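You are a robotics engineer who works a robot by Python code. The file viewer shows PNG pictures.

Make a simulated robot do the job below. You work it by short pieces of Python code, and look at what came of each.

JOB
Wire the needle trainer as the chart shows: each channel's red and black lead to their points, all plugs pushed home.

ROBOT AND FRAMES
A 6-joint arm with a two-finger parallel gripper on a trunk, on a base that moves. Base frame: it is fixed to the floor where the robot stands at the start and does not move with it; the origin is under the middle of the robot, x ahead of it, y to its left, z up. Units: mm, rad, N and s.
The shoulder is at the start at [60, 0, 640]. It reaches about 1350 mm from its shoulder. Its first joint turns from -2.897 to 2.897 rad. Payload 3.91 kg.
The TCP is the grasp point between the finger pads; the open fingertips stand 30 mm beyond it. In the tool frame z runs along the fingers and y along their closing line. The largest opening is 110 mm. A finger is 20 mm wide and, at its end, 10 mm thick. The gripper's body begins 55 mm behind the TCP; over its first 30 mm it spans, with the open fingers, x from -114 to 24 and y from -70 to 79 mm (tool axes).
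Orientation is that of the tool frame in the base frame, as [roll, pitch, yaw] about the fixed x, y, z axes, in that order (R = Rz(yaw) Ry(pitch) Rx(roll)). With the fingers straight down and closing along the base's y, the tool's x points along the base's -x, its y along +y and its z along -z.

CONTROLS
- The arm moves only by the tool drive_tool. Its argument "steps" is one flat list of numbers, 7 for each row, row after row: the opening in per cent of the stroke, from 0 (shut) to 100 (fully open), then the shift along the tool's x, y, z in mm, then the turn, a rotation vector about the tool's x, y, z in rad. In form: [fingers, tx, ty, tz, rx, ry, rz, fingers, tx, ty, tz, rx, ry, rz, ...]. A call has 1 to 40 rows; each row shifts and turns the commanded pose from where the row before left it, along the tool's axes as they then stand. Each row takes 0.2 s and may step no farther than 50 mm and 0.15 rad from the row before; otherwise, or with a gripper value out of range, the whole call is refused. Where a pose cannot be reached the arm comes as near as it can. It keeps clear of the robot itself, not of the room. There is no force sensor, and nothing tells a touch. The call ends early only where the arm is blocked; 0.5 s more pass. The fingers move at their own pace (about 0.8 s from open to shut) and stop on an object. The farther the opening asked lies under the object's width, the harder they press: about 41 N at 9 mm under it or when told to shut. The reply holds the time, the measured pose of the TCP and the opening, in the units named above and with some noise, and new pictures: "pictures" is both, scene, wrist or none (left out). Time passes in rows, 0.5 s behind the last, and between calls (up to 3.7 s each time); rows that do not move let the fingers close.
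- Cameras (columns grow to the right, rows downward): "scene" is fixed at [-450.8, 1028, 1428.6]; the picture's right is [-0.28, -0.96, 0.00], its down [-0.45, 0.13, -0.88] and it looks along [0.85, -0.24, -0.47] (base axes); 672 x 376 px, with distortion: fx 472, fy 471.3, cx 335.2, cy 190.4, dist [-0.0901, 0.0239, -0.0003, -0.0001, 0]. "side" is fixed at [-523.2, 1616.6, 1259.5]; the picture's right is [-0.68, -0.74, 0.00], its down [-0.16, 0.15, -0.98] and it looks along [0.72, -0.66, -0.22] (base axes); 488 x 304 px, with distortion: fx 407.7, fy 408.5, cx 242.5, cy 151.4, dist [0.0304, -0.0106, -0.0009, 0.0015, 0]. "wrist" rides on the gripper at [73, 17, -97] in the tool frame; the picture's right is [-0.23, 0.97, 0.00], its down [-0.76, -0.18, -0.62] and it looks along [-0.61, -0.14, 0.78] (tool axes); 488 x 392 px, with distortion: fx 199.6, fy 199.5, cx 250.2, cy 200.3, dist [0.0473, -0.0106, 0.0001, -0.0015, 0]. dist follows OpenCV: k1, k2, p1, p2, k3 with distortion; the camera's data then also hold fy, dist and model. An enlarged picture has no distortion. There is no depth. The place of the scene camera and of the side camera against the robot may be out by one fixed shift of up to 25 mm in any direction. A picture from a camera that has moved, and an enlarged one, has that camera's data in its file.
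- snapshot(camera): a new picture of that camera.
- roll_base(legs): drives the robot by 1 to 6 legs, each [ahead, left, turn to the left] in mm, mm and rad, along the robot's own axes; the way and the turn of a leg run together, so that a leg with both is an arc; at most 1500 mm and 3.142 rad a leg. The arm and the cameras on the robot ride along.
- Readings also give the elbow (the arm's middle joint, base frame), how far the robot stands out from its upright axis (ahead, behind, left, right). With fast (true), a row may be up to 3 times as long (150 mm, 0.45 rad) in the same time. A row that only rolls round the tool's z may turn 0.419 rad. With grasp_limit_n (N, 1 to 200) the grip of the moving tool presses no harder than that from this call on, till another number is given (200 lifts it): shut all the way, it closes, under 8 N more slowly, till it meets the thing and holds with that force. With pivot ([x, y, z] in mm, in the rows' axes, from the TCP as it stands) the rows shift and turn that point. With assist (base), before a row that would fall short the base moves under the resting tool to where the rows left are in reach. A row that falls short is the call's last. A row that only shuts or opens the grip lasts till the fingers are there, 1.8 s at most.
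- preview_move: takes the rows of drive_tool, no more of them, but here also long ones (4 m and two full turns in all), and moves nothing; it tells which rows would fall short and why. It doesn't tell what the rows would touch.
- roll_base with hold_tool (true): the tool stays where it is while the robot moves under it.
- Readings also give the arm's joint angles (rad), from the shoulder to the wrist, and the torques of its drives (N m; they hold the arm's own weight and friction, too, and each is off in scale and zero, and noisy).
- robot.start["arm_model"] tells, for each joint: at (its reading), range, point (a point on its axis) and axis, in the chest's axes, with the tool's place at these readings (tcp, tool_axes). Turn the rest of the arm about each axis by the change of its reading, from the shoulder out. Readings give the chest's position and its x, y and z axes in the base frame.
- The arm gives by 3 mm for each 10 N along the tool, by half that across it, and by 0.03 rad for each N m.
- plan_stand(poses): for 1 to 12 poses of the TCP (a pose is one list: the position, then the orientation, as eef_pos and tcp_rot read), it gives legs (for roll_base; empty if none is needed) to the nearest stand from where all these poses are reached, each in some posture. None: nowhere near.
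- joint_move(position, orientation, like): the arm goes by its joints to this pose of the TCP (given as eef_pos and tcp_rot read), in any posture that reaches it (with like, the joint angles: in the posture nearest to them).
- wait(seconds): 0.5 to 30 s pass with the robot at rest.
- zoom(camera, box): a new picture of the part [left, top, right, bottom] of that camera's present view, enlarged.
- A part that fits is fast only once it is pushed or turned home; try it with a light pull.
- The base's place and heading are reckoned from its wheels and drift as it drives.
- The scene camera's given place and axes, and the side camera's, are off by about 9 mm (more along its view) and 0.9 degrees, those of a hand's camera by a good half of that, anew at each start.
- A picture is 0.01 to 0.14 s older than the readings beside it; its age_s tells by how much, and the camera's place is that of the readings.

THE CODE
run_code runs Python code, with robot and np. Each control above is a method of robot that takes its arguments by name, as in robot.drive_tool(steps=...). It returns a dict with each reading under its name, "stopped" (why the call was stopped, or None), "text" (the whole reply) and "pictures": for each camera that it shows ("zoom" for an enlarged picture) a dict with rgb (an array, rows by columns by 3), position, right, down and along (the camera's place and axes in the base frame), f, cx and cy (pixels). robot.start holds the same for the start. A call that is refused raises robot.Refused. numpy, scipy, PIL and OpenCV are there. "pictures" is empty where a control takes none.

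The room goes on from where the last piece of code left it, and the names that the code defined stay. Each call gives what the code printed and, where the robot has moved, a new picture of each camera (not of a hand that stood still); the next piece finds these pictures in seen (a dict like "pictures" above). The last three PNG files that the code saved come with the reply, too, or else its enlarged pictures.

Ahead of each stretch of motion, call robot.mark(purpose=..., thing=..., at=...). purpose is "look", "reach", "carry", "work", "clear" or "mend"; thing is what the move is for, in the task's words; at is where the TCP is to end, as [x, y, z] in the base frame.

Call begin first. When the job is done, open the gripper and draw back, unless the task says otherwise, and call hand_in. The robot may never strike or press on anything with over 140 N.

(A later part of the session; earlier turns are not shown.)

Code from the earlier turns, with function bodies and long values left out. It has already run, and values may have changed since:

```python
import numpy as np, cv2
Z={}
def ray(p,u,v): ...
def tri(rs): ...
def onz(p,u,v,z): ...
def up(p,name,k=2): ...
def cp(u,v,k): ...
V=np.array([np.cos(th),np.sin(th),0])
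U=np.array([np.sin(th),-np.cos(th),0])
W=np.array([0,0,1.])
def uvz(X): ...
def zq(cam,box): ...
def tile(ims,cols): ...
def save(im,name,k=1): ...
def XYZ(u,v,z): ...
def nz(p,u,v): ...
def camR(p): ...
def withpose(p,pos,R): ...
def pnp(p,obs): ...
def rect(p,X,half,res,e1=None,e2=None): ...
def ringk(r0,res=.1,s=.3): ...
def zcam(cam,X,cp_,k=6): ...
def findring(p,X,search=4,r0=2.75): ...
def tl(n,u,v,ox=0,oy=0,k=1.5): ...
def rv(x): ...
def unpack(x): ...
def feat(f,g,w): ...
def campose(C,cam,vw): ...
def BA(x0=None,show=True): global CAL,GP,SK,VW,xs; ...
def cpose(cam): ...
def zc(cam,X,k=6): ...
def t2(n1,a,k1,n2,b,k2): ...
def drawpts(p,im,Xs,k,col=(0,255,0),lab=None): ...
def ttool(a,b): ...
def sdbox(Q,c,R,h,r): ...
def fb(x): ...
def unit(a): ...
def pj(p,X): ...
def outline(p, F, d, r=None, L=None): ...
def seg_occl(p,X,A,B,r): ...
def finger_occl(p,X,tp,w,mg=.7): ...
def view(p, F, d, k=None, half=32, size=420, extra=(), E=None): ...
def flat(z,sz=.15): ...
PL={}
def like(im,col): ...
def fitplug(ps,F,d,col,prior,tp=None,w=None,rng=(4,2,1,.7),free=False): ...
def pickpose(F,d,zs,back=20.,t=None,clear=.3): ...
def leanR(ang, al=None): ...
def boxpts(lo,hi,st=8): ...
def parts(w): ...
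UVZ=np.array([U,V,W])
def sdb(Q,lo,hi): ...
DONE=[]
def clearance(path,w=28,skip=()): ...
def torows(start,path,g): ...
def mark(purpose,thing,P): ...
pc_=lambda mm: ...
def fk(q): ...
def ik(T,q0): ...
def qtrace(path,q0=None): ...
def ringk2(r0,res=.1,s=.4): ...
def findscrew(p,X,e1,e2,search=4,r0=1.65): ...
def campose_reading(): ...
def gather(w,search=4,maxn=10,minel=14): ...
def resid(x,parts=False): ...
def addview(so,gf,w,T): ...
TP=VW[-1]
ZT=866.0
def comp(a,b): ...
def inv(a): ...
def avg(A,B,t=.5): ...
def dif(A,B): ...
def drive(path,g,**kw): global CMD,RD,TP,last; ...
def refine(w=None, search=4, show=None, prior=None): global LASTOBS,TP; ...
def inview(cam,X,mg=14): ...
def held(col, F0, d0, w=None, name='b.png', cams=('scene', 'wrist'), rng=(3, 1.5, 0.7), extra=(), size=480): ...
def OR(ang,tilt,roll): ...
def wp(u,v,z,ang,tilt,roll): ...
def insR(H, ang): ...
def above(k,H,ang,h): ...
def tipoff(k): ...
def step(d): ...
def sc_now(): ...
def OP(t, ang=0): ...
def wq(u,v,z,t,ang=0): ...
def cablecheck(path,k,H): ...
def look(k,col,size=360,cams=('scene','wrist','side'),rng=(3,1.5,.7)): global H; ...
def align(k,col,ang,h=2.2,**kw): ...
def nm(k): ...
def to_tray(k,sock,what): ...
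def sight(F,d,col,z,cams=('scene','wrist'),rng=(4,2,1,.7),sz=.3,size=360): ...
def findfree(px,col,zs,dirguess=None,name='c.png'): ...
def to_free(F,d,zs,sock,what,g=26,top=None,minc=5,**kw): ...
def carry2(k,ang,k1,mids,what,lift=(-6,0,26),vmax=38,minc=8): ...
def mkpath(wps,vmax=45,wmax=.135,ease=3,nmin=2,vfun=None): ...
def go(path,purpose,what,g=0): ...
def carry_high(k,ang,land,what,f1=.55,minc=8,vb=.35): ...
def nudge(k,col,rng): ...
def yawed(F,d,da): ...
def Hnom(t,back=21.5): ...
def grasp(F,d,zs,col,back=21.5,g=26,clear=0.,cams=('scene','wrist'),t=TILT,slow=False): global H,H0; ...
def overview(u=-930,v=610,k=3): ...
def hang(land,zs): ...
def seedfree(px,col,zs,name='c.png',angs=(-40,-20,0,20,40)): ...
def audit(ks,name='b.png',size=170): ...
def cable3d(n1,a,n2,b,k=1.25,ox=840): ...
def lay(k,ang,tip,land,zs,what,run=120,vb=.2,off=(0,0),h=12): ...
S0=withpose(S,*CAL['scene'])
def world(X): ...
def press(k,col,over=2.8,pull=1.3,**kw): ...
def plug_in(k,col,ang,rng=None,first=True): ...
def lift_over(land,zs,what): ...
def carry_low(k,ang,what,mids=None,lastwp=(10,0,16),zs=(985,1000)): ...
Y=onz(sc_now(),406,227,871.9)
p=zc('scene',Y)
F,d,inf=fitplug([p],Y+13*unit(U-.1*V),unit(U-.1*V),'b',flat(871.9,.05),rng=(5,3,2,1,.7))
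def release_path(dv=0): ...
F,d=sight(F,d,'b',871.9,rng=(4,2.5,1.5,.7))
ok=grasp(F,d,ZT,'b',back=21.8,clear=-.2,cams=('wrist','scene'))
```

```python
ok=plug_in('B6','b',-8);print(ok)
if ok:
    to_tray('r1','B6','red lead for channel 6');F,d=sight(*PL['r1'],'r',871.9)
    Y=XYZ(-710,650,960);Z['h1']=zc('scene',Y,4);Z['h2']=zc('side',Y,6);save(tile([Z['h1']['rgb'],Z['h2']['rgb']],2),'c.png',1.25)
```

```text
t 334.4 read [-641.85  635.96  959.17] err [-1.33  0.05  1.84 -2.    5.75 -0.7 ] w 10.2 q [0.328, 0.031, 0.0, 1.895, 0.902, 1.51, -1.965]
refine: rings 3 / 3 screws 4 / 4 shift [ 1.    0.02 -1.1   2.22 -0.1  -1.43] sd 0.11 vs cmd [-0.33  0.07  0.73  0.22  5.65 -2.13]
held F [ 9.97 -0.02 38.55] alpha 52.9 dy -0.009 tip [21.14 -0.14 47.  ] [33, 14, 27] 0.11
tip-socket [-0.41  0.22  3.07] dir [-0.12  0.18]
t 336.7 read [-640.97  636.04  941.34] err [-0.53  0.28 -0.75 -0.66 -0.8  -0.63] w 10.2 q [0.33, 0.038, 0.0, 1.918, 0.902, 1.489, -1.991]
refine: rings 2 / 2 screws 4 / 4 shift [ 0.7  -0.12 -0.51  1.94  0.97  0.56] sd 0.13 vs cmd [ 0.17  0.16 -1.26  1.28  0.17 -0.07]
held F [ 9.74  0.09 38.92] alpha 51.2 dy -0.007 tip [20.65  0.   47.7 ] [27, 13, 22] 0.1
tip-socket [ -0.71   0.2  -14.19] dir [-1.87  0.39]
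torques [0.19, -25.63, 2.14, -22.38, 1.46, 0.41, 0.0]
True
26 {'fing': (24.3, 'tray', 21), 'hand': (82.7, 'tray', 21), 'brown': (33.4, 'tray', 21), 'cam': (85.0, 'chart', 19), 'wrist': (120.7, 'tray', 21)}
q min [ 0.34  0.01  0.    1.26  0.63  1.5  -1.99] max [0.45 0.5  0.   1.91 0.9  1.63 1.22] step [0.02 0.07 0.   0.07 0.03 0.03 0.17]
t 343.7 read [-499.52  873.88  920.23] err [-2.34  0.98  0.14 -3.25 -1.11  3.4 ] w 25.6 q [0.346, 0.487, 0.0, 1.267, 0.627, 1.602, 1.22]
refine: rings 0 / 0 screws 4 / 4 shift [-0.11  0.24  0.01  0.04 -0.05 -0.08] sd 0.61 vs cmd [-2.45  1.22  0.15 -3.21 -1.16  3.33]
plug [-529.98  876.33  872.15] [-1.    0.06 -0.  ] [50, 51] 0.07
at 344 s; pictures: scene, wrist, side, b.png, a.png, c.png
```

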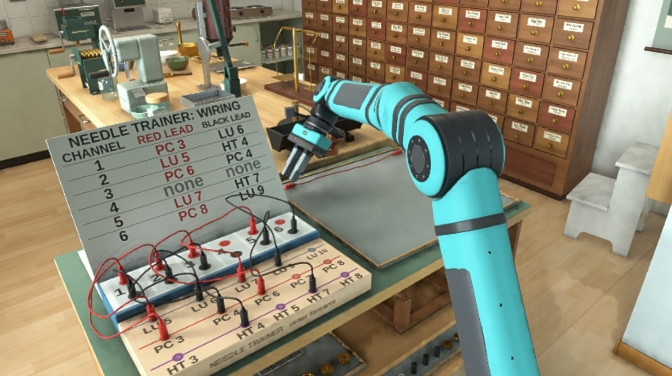

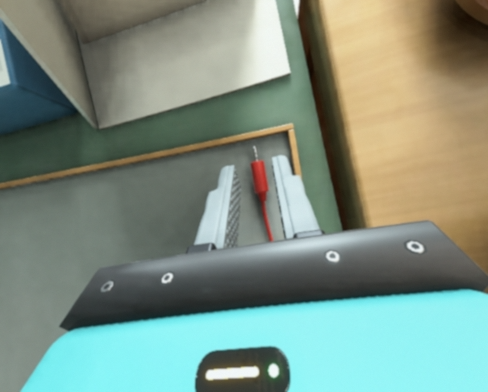

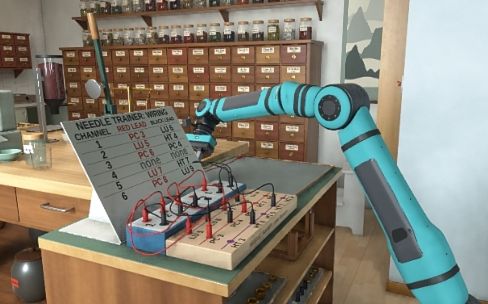

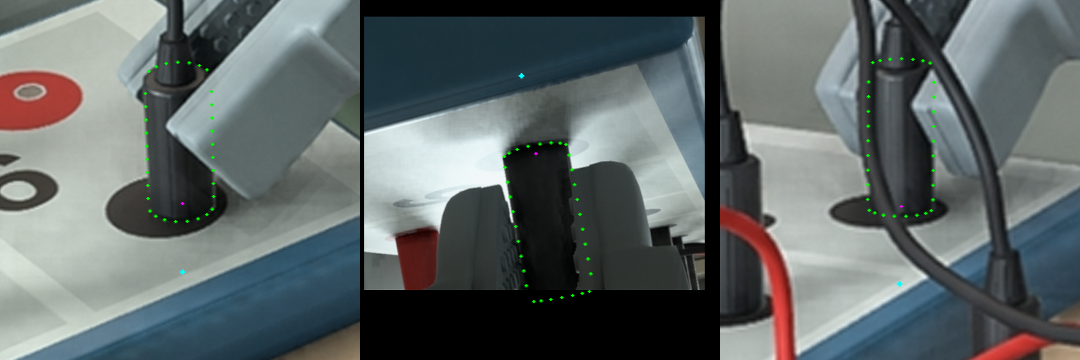

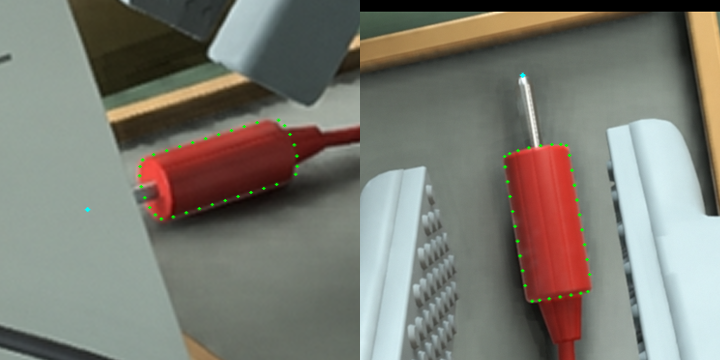

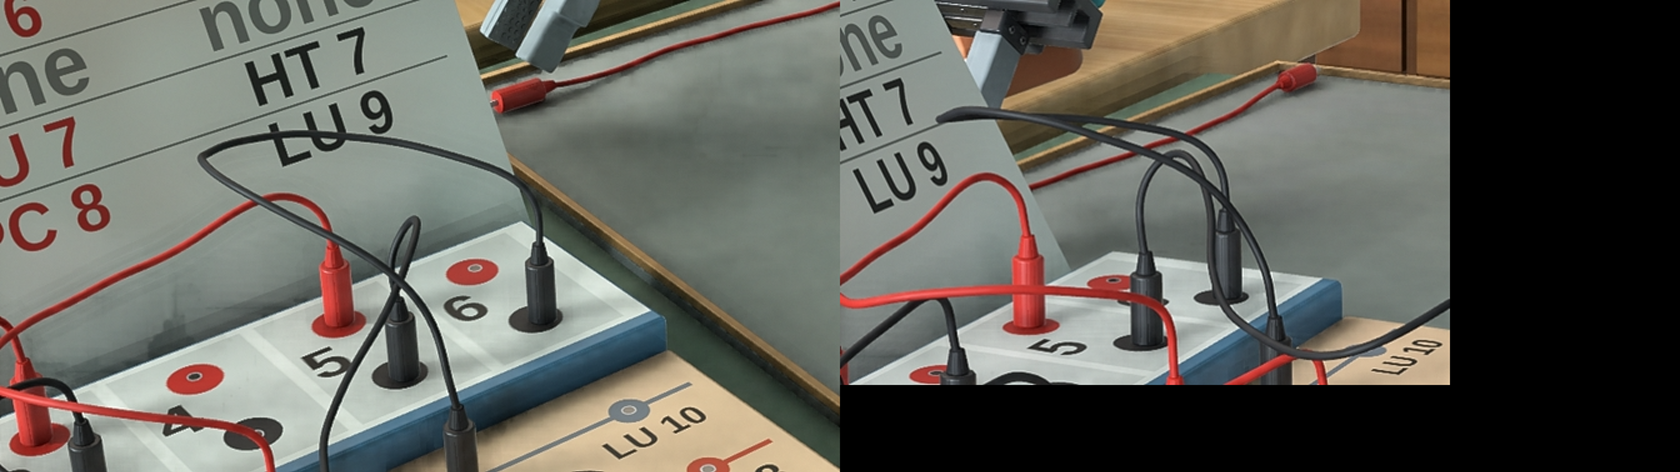

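```python
cable3d('h1',[(535,200),(500,173),(430,150),(350,135),(280,135),(220,148)],'h2',[(1226,205),(1218,165),(1190,140),(1140,125),(1060,115),(1000,112),(960,111),(938,120)])
pw=withpose(seen['wrist'],*cpose('wrist'))
print('rim inner',[uvz(onz(pw,*q,871)) for q in ((289,130),(293,155))])
Z['b1']=withpose(zq('scene',[380,100,492,163]),*CAL['scene']);Z['b2']=withpose(zq('side',[205,122,286,173]),*CAL['side'])
save(tile([Z['b1']['rgb'],Z['b2']['rgb']],2),'c.png')
for z in (860,880,900): print(z,[uvz(onz(pw,*q,z)) for q in ((312,30),(340,130),(366,222))])
```

```text
(535, 200) [array([-662.,  644.,  960.])]
(500, 173) [array([-672.,  653.,  972.])]
(430, 150) [array([-690.,  673.,  981.])]
(350, 135) [array([-713.,  695.,  987.])]
(280, 135) [array([-739.,  702.,  992.])]
(220, 148) [array([-767.,  696.,  999.])]
rim inner [array([-549.49,  908.59,  871.  ]), array([-528.34,  907.21,  871.  ])]
860 [array([-628.97,  946.59,  860.  ]), array([-540.78,  951.2 ,  860.  ]), array([-459.01,  954.42,  860.  ])]
880 [array([-614.69,  940.18,  880.  ]), array([-536.08,  944.29,  880.  ]), array([-463.2 ,  947.16,  880.  ])]
900 [array([-600.4 ,  933.77,  900.  ]), array([-531.38,  937.38,  900.  ]), array([-467.38,  939.9 ,  900.  ])]
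at 344 s; pictures: c.png
```

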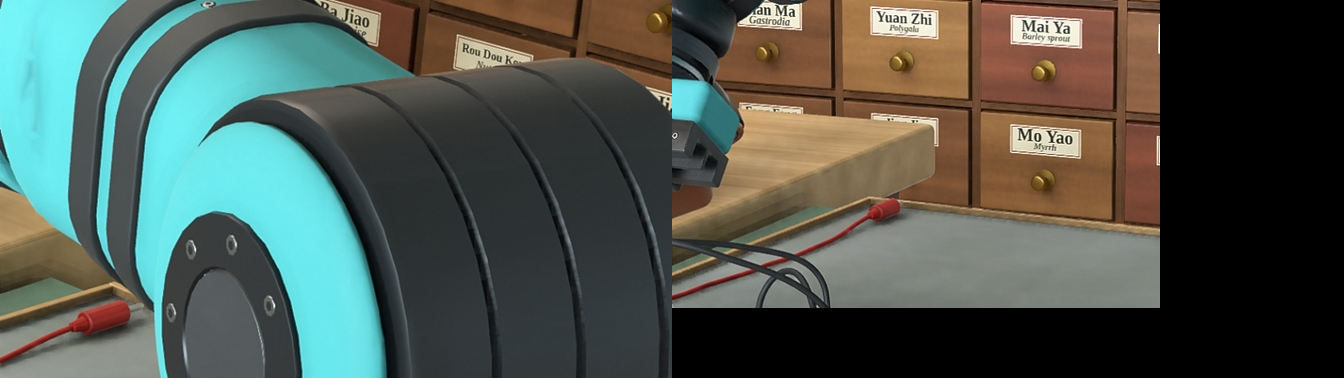

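```python
X,e=tri([ray(S0,435.3,123.3),ray(Z['b2'],262,126)]);print(uvz(X),e)
zb=X[2];print([uvz(onz(Z['b2'],*q,zb)) for q in ((60,180),(150,155))])
p=zc('wrist',XYZ(-500,965,zb),2.5);up(p,'c.png')
G=pickpose(F,d,ZT,back=21.5)
for n,pp in parts(26).items():
    Q=(G[0]+pp@G[1].T)@UVZ.T;m=Q[:,2]<zb+10;print(n,Q[:,1].max().round(1),Q[m,1].max() if m.any() else None)
Z['w']=p
```

```text
[124.74 936.42 879.86] [np.float64(1.17042638485811), np.float64(1.1704263848579706)]
[array([-134.2 ,  981.81,  879.86]), array([-24.4 , 963.29, 879.86])]
fing 903.0 902.0687754813365
hand 933.4 None
brown 954.2 930.3457971152178
cam 906.6 None
wrist 918.2 None
at 344 s; pictures: c.png
```

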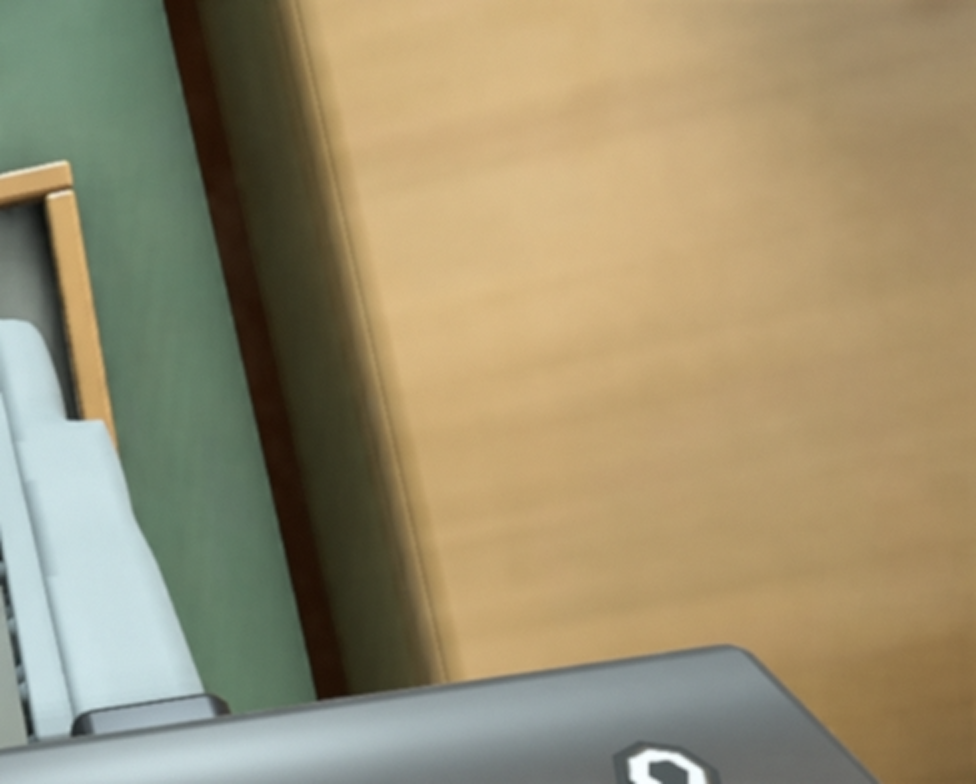

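```python
def plane(p,a,b): o,d1=ray(p,*a);_,d2=ray(p,*b);return o,unit(np.cross(d1,d2))
o2,n2=plane(Z['b2'],(60,180),(250,130))
Ls=[]
for q in ((310,20),(435,650)):
    o,dd=ray(Z['w'],*cp(*q,2));Ls.append(uvz(o+dd*((o2-o)@n2)/(dd@n2)));print(Ls[-1],uvz(onz(Z['w'],*cp(*q,2),880)))
if min(l[1] for l in Ls)>950 and max(l[2] for l in Ls)<905:
    ok=grasp(F,d,ZT,'r',back=21.5,clear=-.1,g=24)
    if ok:
        carry_low('R6',-12,'red lead plug to channel 6 red socket',mids=[(-505,775),(-560,700)],lastwp=(22,0,14),zs=(980,995));look('R6','r');overview(-590,690,2.2)
```

```text
[-546.1   935.43  920.36] [-561.96  951.04  880.  ]
[-471.23  934.46  915.97] [-463.85  947.62  880.  ]
at 344 s; pictures: none, as the robot has not moved
```

```python
im=cv2.resize(Z['b2']['rgb'],None,fx=3,fy=3,interpolation=cv2.INTER_CUBIC)
for z,col in ((880,(255,0,0)),(900,(0,255,0)),(920,(0,0,255))):
    a=onz(Z['w'],*cp(300,20,2),z);b=onz(Z['w'],*cp(428,650,2),z);print(z,uvz(a),uvz(b))
    drawpts(Z['b2'],im,np.array([a+(b-a)*t for t in np.arange(0,8,.25)]),3,col)
save(im[200:800,:900],'c.png')
```

```text
880 [-562.39  949.65  880.  ] [-464.06  946.64  880.  ]
900 [-554.48  942.08  900.  ] [-468.14  939.44  900.  ]
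920 [-546.57  934.52  920.  ] [-472.22  932.24  920.  ]
at 344 s; pictures: c.png
```

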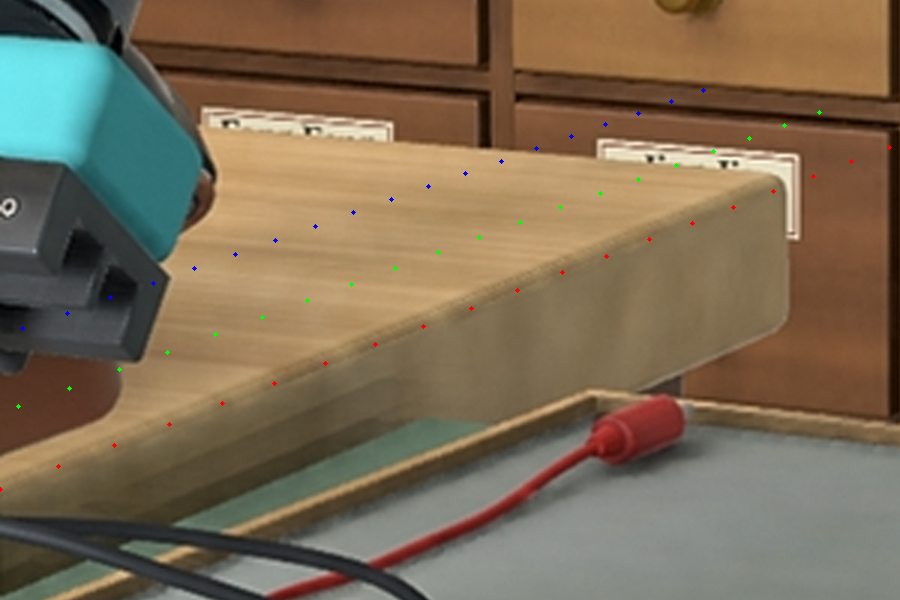

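```python
_world=world
def world(X):
    D=_world(X);D['bench']=sdb(X@UVZ.T,[-1200,941,820],[130,1700,884]);return D
G=pickpose(F,d,ZT,back=21.5);c=clearance([G],24,skip=('tray','table'));print(c)
if min(x[0] for x in c.values())>8:
    ok=grasp(F,d,ZT,'r',back=21.5,clear=-.1,g=24)
    if ok:
        carry_low('R6',-12,'red lead plug to channel 6 red socket',mids=[(-505,775),(-560,700)],lastwp=(22,0,14),zs=(980,995));look('R6','r');overview(-590,690,2.2)
```

```text
{'fing': (39.9, 'bench', 0), 'hand': (41.9, 'bench', 0), 'brown': (11.0, 'bench', 0), 'cam': (93.7, 'chart', 0), 'wrist': (97.4, 'bench', 0)}
t 345.6 read [-497.15  873.32  896.55] err [ 0.8  -1.05  0.86 -4.53  1.36 -1.52] w 10.2 q [0.349, 0.494, 0.0, 1.304, 0.63, 1.567, 1.201]
refine: rings 0 / 0 screws 3 / 4 shift [-0.   -0.01 -0.53  0.05  0.07 -0.05] sd 0.66 vs cmd [ 0.8  -1.06  0.32 -4.48  1.43 -1.57]
held F [11.58  0.26 38.87] alpha 50.5 dy 0.006 tip [22.38  0.34 47.78] [29, 16] 0.08
axis over corner 6.3 back 22.5
25 {'fing': (27.8, 'B6', 22), 'hand': (65.3, 'chart', 22), 'brown': (43.3, 'bench', 0), 'cam': (86.9, 'chart', 0), 'wrist': (123.8, 'chart', 22)} {'fing': (6.6, 'box', 0), 'hand': (54.3, 'chart', 0), 'brown': (80.5, 'B6', 0), 'cam': (67.2, 'tray', 0), 'wrist': (112.4, 'chart', 0)}
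q min [ 0.3   0.09  0.    1.28  0.63  1.45 -1.89] max [0.42 0.5  0.   1.81 0.91 1.59 1.19] step [0.02 0.03 0.   0.04 0.01 0.02 0.15]
tip clearance 11.909149816895251
t 351.1 read [-642.06  684.49  968.32] err [-0.78 -0.04 -0.64  4.43 -2.79  0.81] w 10.4 q [0.302, 0.079, 0.0, 1.815, 0.911, 1.447, -1.894]
refine: rings 3 / 3 screws 4 / 4 shift [ 1.14 -0.15 -0.15  0.1  -1.26  0.17] sd 0.1 vs cmd [ 0.36 -0.19 -0.79  4.52 -4.05  0.98]
held F [11.15  0.06 39.38] alpha 51.8 dy 0.001 tip [22.15  0.07 48.05] [32, 16, 30] 0.14
tip-socket [-0.12  0.34 11.16] dir [0.01 0.27]
at 351 s; pictures: scene, wrist, side, b.png, c.png
```

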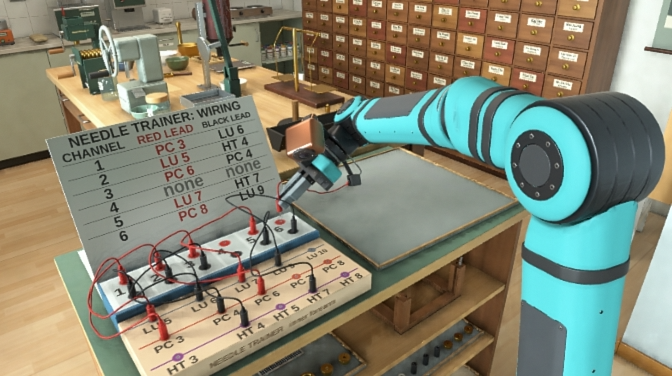

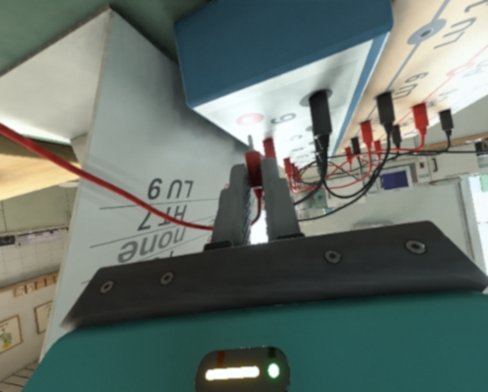

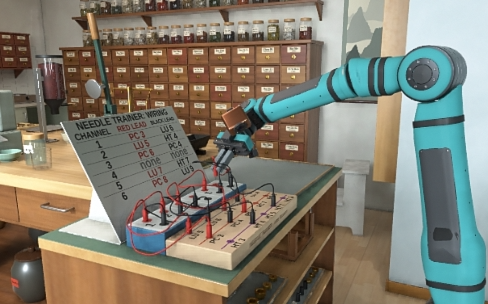

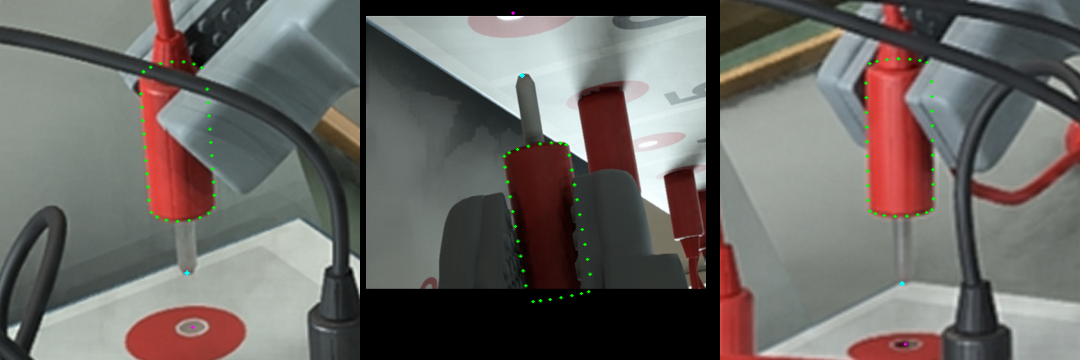

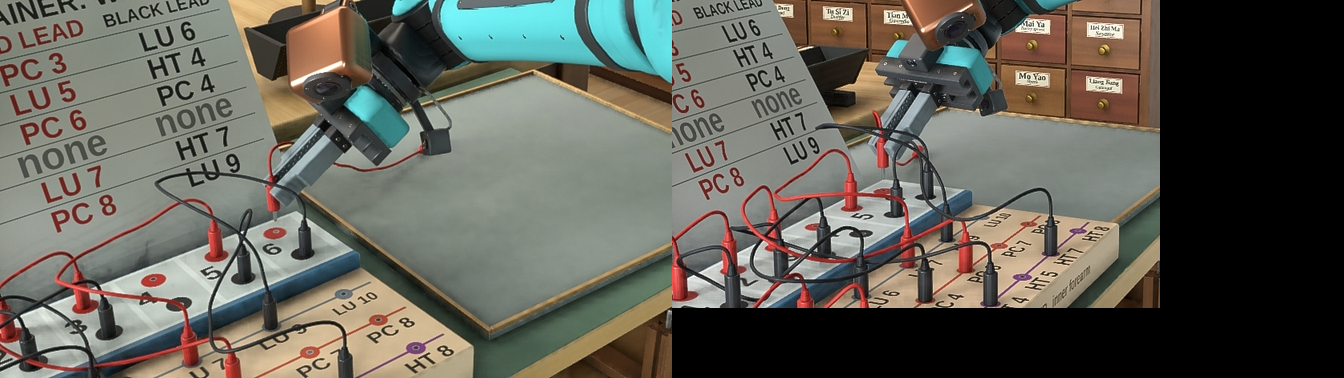

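```python
ok=plug_in('R6','r',-12);print(ok)
Y=onz(sc_now(),354,180,871.9);print(uvz(Y));Z['f']=zc('scene',Y);Z['f2']=zc('side',Y);save(tile([Z['f']['rgb'],Z['f2']['rgb']],2),'c.png')
```

```text
t 352.3 read [-642.05  685.31  959.41] err [-1.24  1.11  0.18  3.01  2.05  0.02] w 10.4 q [0.302, 0.082, 0.0, 1.827, 0.913, 1.435, -1.906]
refine: rings 3 / 3 screws 4 / 4 shift [ 0.64 -0.84 -0.58  1.57 -1.39  0.62] sd 0.1 vs cmd [-0.6   0.27 -0.41  4.59  0.66  0.64]
held F [11.16  0.07 39.41] alpha 51.8 dy -0.006 tip [22.16 -0.02 48.07] [34, 16, 31] 0.13
tip-socket [-0.63  0.56  1.81] dir [0.05 0.62]
t 354.9 read [-642.01  683.59  943.8 ] err [-1.23 -0.32 -0.32  3.59 -0.3  -3.75] w 10.4 q [0.302, 0.086, 0.0, 1.854, 0.916, 1.414, -1.93]
refine: rings 0 / 0 screws 4 / 4 shift [ 0.61 -0.   -0.89  0.15  0.43  0.08] sd 0.48 vs cmd [-0.62 -0.33 -1.2   3.74  0.13 -3.67]
held F [11.25 -0.05 39.4 ] alpha 51.3 dy -0.01 tip [22.19 -0.19 48.15] [31, 16, 21] 0.12
tip-socket [ -0.62   0.11 -14.15] dir [-0.34  1.15]
torques [0.17, -32.66, 2.29, -23.72, 1.36, 1.35, 0.19]
True
[-367.99  796.61  871.9 ]
at 355 s; pictures: scene, wrist, side, b.png, c.png
```

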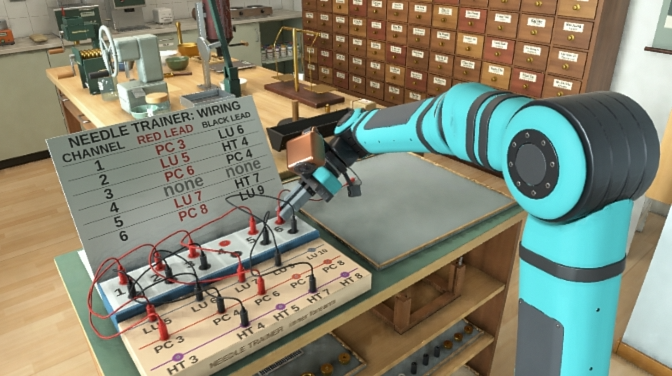

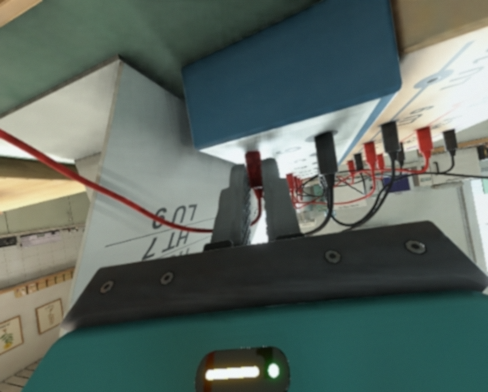

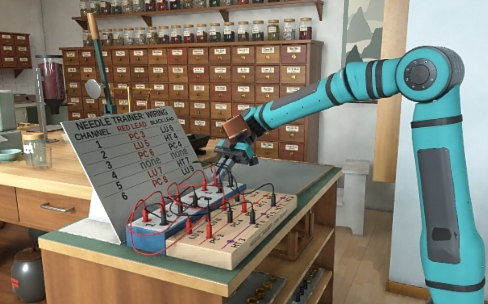

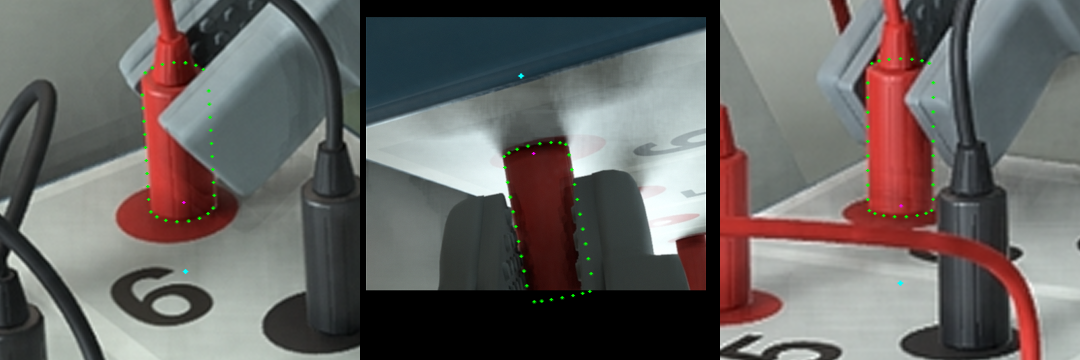

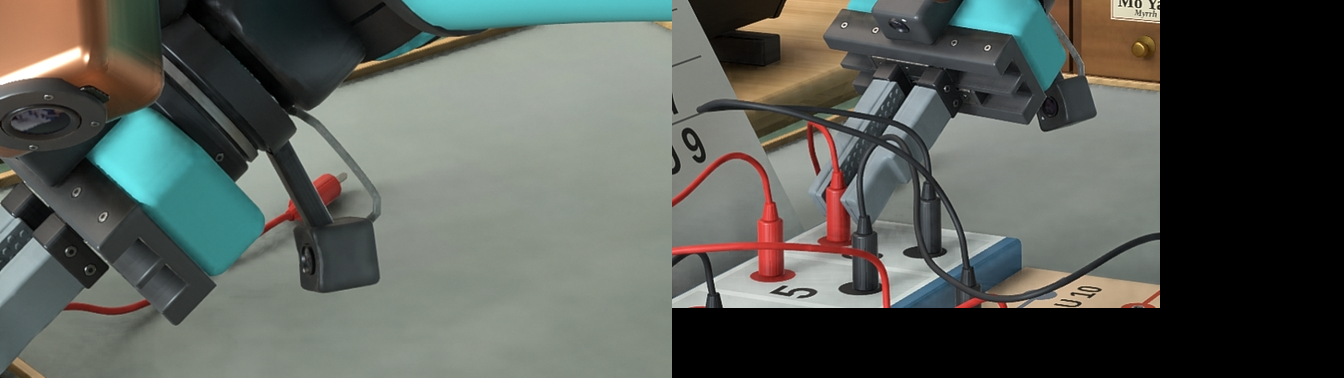

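```python
p=Z['f'];F=onz(p,334,183,871.9);d=unit(F-onz(p,296,210,871.9))
F,d,inf=fitplug([p],F,d,'r',flat(871.9,.05),rng=(2,1,.7));print(uvz(F),uvz(d),inf['n'],inf['med'])
to_free(F,d,ZT,'R6','free plug of the channel 6 red lead',top=1005)
F,d=sight(F,d,'r',871.9,rng=(6,3,1.5,.7))
```

```text
[-368.24  800.96  871.9 ] [ 0.94  0.34 -0.  ] [28] 0.06
17 {'fing': (24.3, 'tray', 12), 'hand': (82.7, 'tray', 12), 'brown': (33.4, 'tray', 12), 'cam': (158.9, 'tray', 0), 'wrist': (72.9, 'chart', 12)} {'fing': (0.3, 'tray', 0), 'hand': (58.7, 'tray', 0), 'brown': (9.4, 'tray', 0), 'cam': (150.3, 'tray', 0), 'wrist': (64.3, 'chart', 0)}
q min [ 0.22  0.09  0.    1.49 -0.68  0.97 -1.99] max [ 0.35  0.23  0.    1.84  0.91  1.49 -1.84] step [0.02 0.02 0.   0.08 0.13 0.1  0.04]
t 359.4 read [-400.42  788.98  920.38] err [-1.58 -0.75  0.28 -9.96  2.46  1.38] w 25.7 q [0.216, 0.22, 0.0, 1.658, -0.668, 0.983, -1.847]
refine: rings 0 / 0 screws 0 / 0 shift [0. 0. 0. 0. 0. 0.] sd 1.2 vs cmd [-1.58 -0.75  0.28 -9.96  2.46  1.38]
plug [-369.07  800.06  871.97] [ 0.95  0.31 -0.  ] [8, 52] 0.06
at 359 s; pictures: scene, wrist, side, a.png
```

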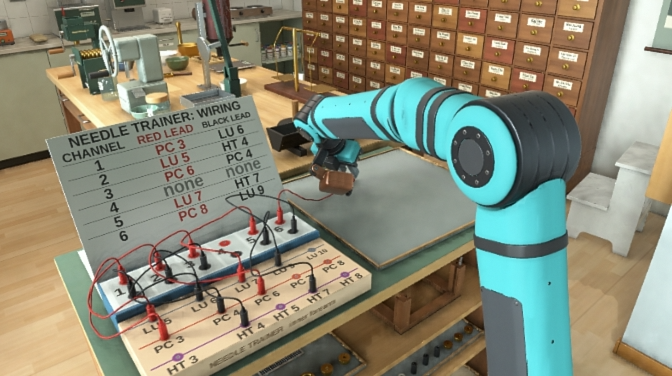

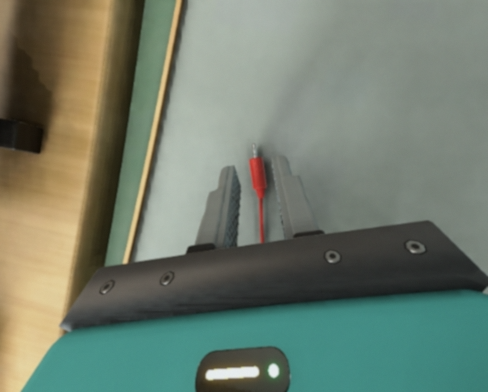

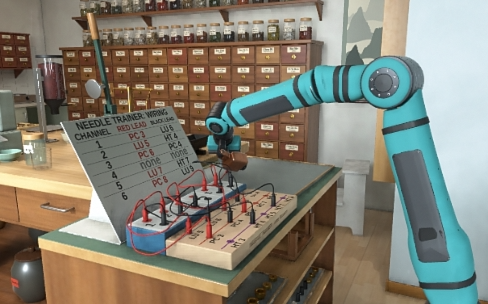

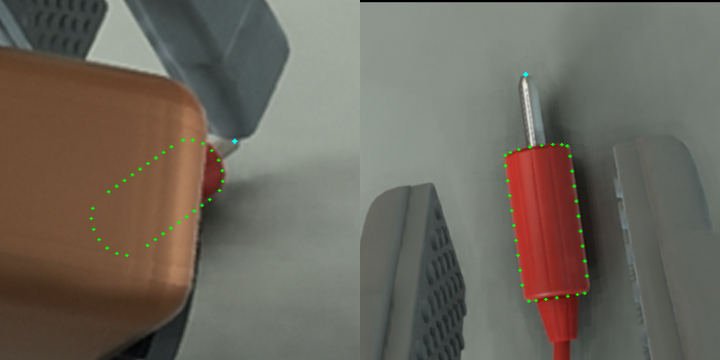

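```python
ok=grasp(F,d,ZT,'r',back=21.8,clear=-.2,cams=('wrist',))
if ok:
    carry2('PC8',-22,'R6',[(-475,725,1020,-18,12),(-585,615,1055,22,-6),(-634,535,1005,47,-20)],'red lead plug to PC 8',lift=(-8,-4,28));look('PC8','r');overview(-660,600,2.6)
```

```text
t 361.2 read [-400.24  790.97  897.03] err [-0.38  0.99  1.43 -2.85 -3.01  5.58] w 10.5 q [0.211, 0.237, 0.0, 1.682, -0.7, 0.967, -1.777]
refine: rings 0 / 0 screws 0 / 0 shift [0. 0. 0. 0. 0. 0.] sd 1.2 vs cmd [-0.38  0.99  1.43 -2.85 -3.01  5.58]
held F [10.84  0.22 39.68] alpha 51.8 dy -0.001 tip [21.84  0.2  48.35] [15] 0.06
axis over corner 5.2 back 22.4
18 {'fing': (32.5, 'arm', 15), 'hand': (75.6, 'arm', 15), 'brown': (65.4, 'chart', 0), 'cam': (75.1, 'tray', 15), 'wrist': (81.5, 'chart', 0)}
q min [ 0.2  -0.21  0.    1.53 -0.7   0.98 -1.94] max [ 0.41  0.24  0.    2.14  0.93  1.57 -1.75] step [0.03 0.06 0.   0.11 0.13 0.1  0.06]
span 237
t 365.9 read [-642.4   522.09  952.84] err [ 1.22  0.04 -1.85  0.88 -1.32 -7.26] w 10.4 q [0.41, -0.216, 0.0, 2.143, 0.93, 1.374, -1.876]
refine: rings 2 / 2 screws 4 / 4 shift [ 0.19 -0.01 -0.32  0.53 -1.33 -0.27] sd 0.12 vs cmd [ 1.41  0.03 -2.17  1.41 -2.66 -7.54]
held F [10.6   0.03 40.06] alpha 52.7 dy -0.012 tip [21.74 -0.14 48.54] [33, 15, 33] 0.09
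tip-socket [1.49 0.7  9.73] dir [1.07 0.44]
at 366 s; pictures: scene, wrist, side, b.png, c.png
```

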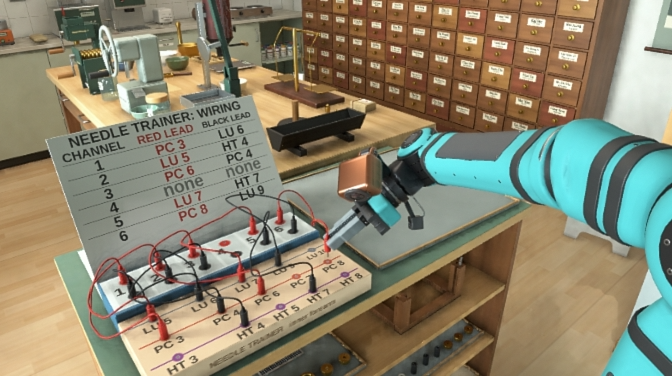

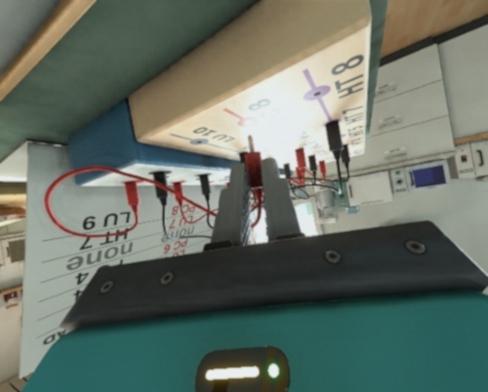

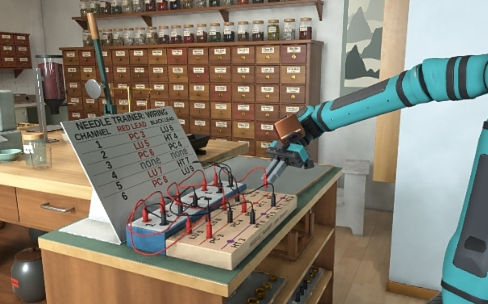

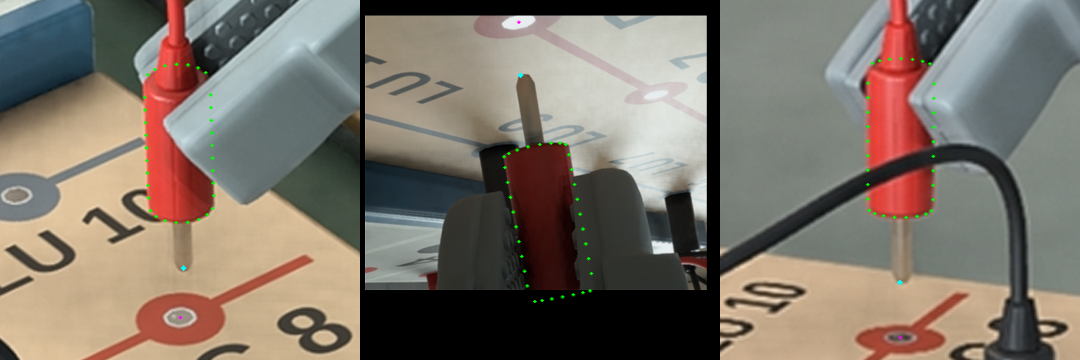

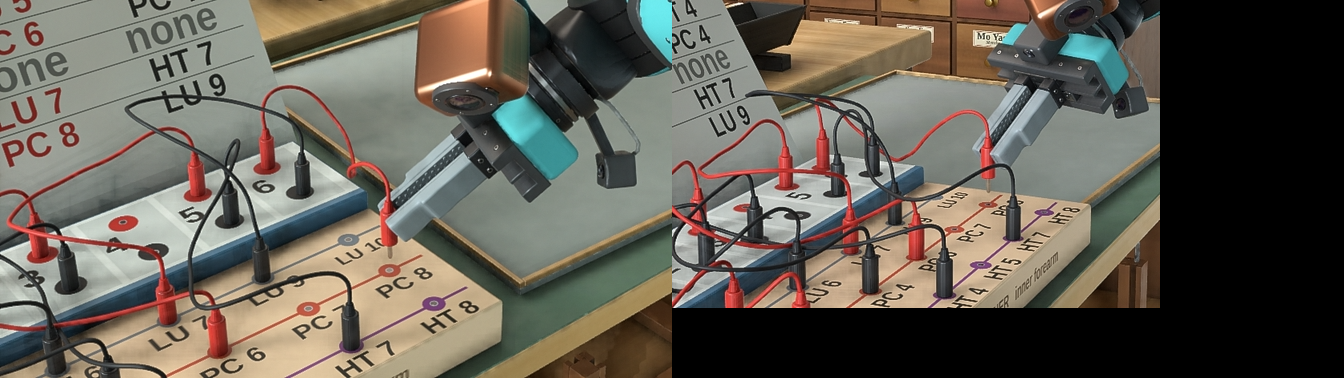

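```python
ok=plug_in('PC8','r',-22);print(ok)
if ok:
    DONE.append('PC8');hold,out=release_path();end=wp(-490,470,1120,-25,25,0)
    path=mkpath([TP,out,wp(-560,490,1030,-23,42,0),end],vmax=36)
    print(clearance(path[3:],60));Q=qtrace(path)
    mark('clear','the wired needle trainer',end[0])
    drive(hold+path,[pc_(22)]*5+list(np.linspace(30,100,len(path)-3)))
    audit(DONE[:10],'a.png',150);audit(DONE[10:],'b.png',150)
    save(zc('scene',XYZ(-830,620,950),1.8)['rgb'],'c.png',2)
```

```text
t 366.7 read [-642.54  523.08  945.05] err [0.22 1.17 0.43 0.16 6.87 6.11] w 10.4 q [0.417, -0.202, 0.0, 2.154, 0.948, 1.388, -1.895]
refine: rings 2 / 2 screws 4 / 4 shift [ 0.52 -1.02 -0.57  0.96 -0.16 -1.79] sd 0.11 vs cmd [ 0.74  0.15 -0.14  1.12  6.71  4.32]
held F [10.64  0.04 40.02] alpha 52.8 dy -0.01 tip [21.79 -0.1  48.48] [34, 15, 33] 0.1
tip-socket [0.44 0.03 2.23] dir [-0.36 -0.09]
t 368.9 read [-642.34  523.02  928.79] err [ 0.11  0.99 -0.56 -1.23 -0.28  1.03] w 10.4 q [0.415, -0.192, 0.0, 2.176, 0.953, 1.37, -1.922]
refine: rings 0 / 0 screws 4 / 4 shift [-0.21 -0.67 -0.54  0.32  0.22 -0.15] sd 0.4 vs cmd [-0.09  0.32 -1.1  -0.91 -0.07  0.88]
held F [11.14  0.3  40.42] alpha 52.1 dy 0.026 tip [22.18  0.66 49.02] [24, 13, 34] 0.14
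tip-socket [ -0.56  -0.38 -14.64] dir [-1.74 -1.76]
torques [0.02, -11.89, 2.51, -22.06, 1.35, 0.07, 0.01]
True
{'fing': (71.0, 'arm', 0), 'hand': (140.1, 'arm', 0), 'brown': (167.8, 'PC8', 0), 'cam': (124.4, 'tray', 0), 'wrist': (177.7, 'tray', 0)}
q min [ 0.43 -0.23  0.    1.73  0.43  1.38 -1.92] max [ 0.6  -0.19  0.    2.17  0.95  1.69 -1.7 ] step [0.03 0.02 0.   0.08 0.09 0.04 0.05]
t 372.0 read [-490.31  470.19 1122.73] err [-0.31  0.19  2.73  1.93 -0.43 -6.03] w 109.7 q [0.599, -0.216, 0.0, 1.724, 0.435, 1.693, -1.695]
PC3 gap -1.53 tilt 0.8 [41, 47] 0.11 | R1 gap -0.56 tilt 0.5 [40, 43] 0.14 | LU5 gap -0.22 tilt 0.9 [45, 48] 0.1 | R2 gap -0.65 tilt 0.1 [37, 41] 0.12 | B1 gap -1.32 tilt 1.0 [39, 47] 0.15 | LU6 gap 0.13 tilt 1.4 [34, 38] 0.13 | B2 gap -1.2 tilt 0.5 [35, 34] 0.15 | HT4 gap -0.47 tilt 1.1 [51, 52] 0.12 | PC4 gap -0.27 tilt 0.7 [48, 52] 0.09 | B3 gap -0.76 tilt 0.4 [48, 40] 0.11 | 
PC6 gap -0.83 tilt 0.3 [45, 47] 0.09 | R3 gap -0.53 tilt 0.5 [36, 31] 0.15 | R5 gap -0.28 tilt 0.5 [45, 45] 0.11 | LU7 gap -0.32 tilt 0.9 [47, 41] 0.12 | B5 gap -0.73 tilt 0.2 [40, 38] 0.11 | HT7 gap -0.31 tilt 1.5 [51, 52] 0.14 | LU9 gap -0.17 tilt 1.5 [39, 37] 0.14 | B6 gap -2.45 tilt 1.5 [39, 41] 0.19 | R6 gap -0.72 tilt 0.3 [46, 47] 0.2 | PC8 gap -0.72 tilt 1.0 [43, 51] 0.15 |
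at 372 s; pictures: scene, wrist, side, a.png, b.png, c.png
```

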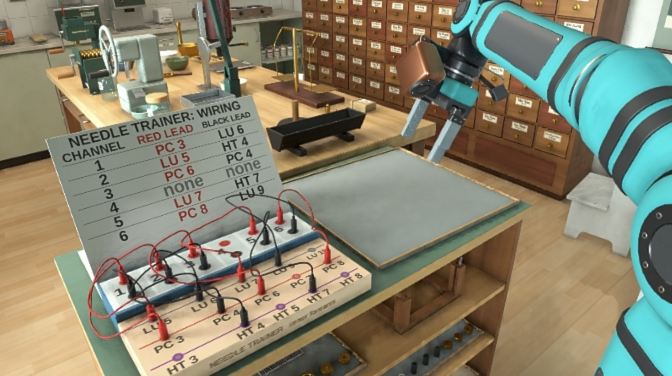

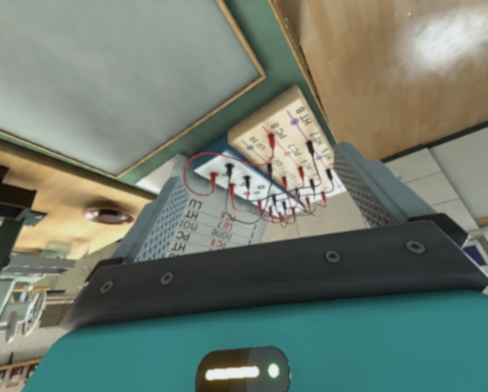

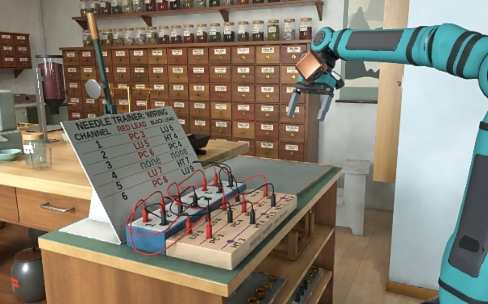

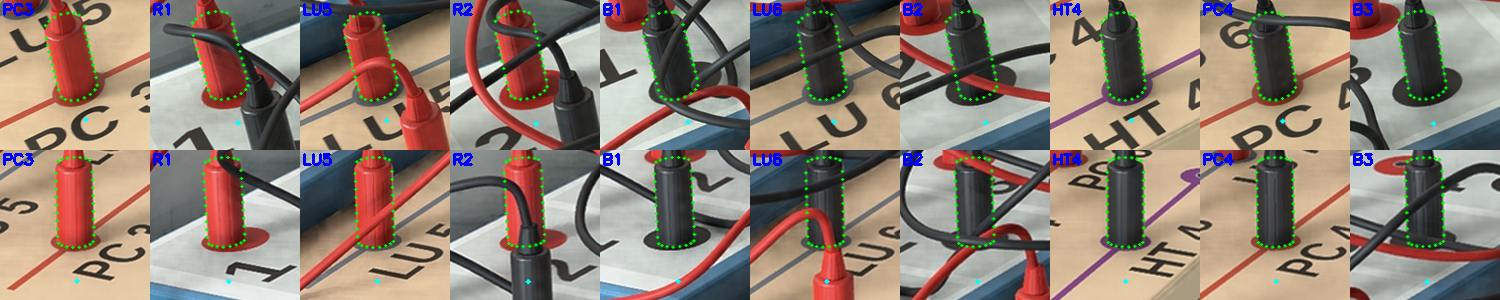

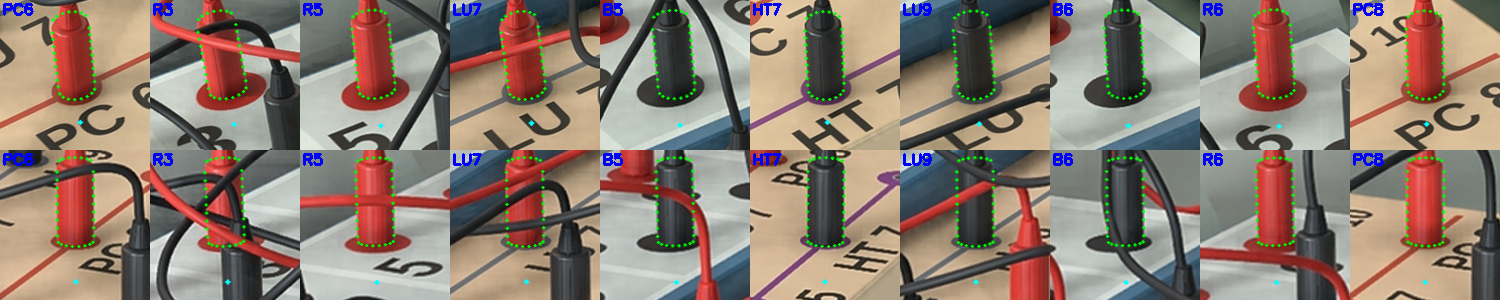

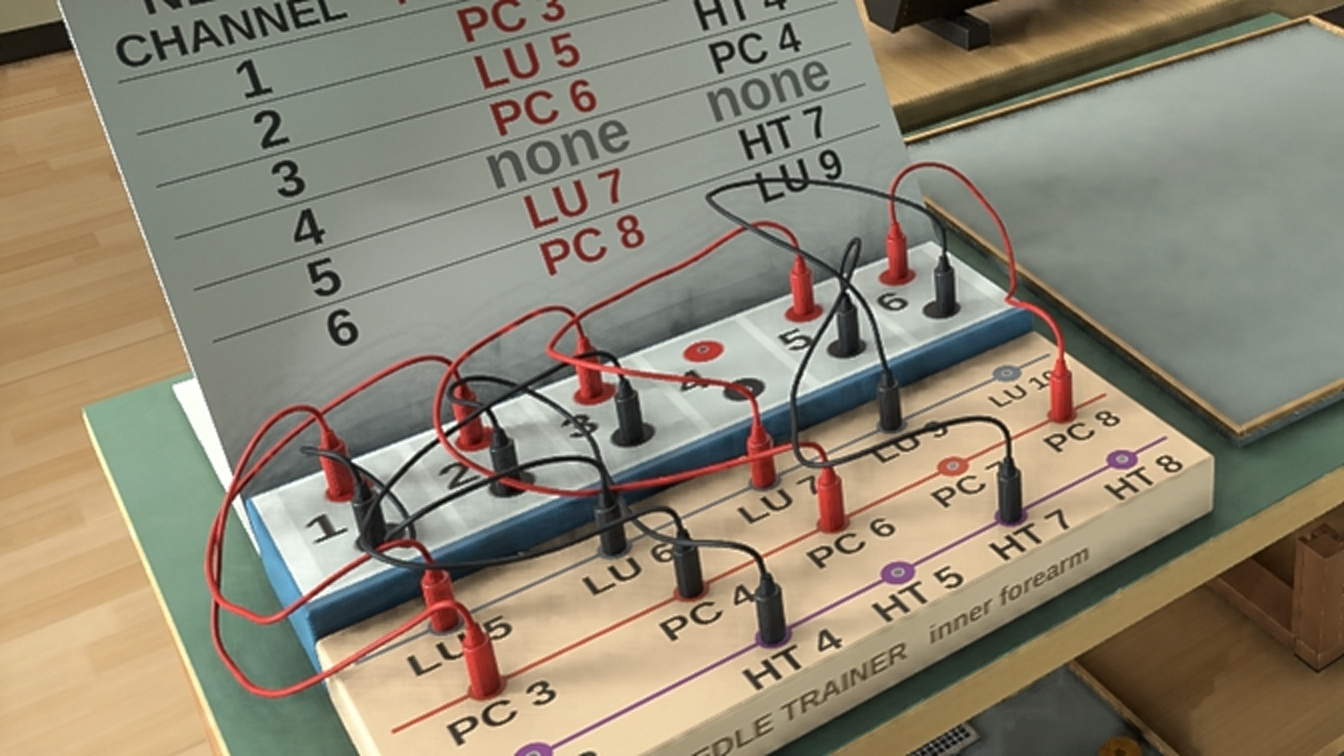

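Request:
hand_in()

```text
Handed in.
```

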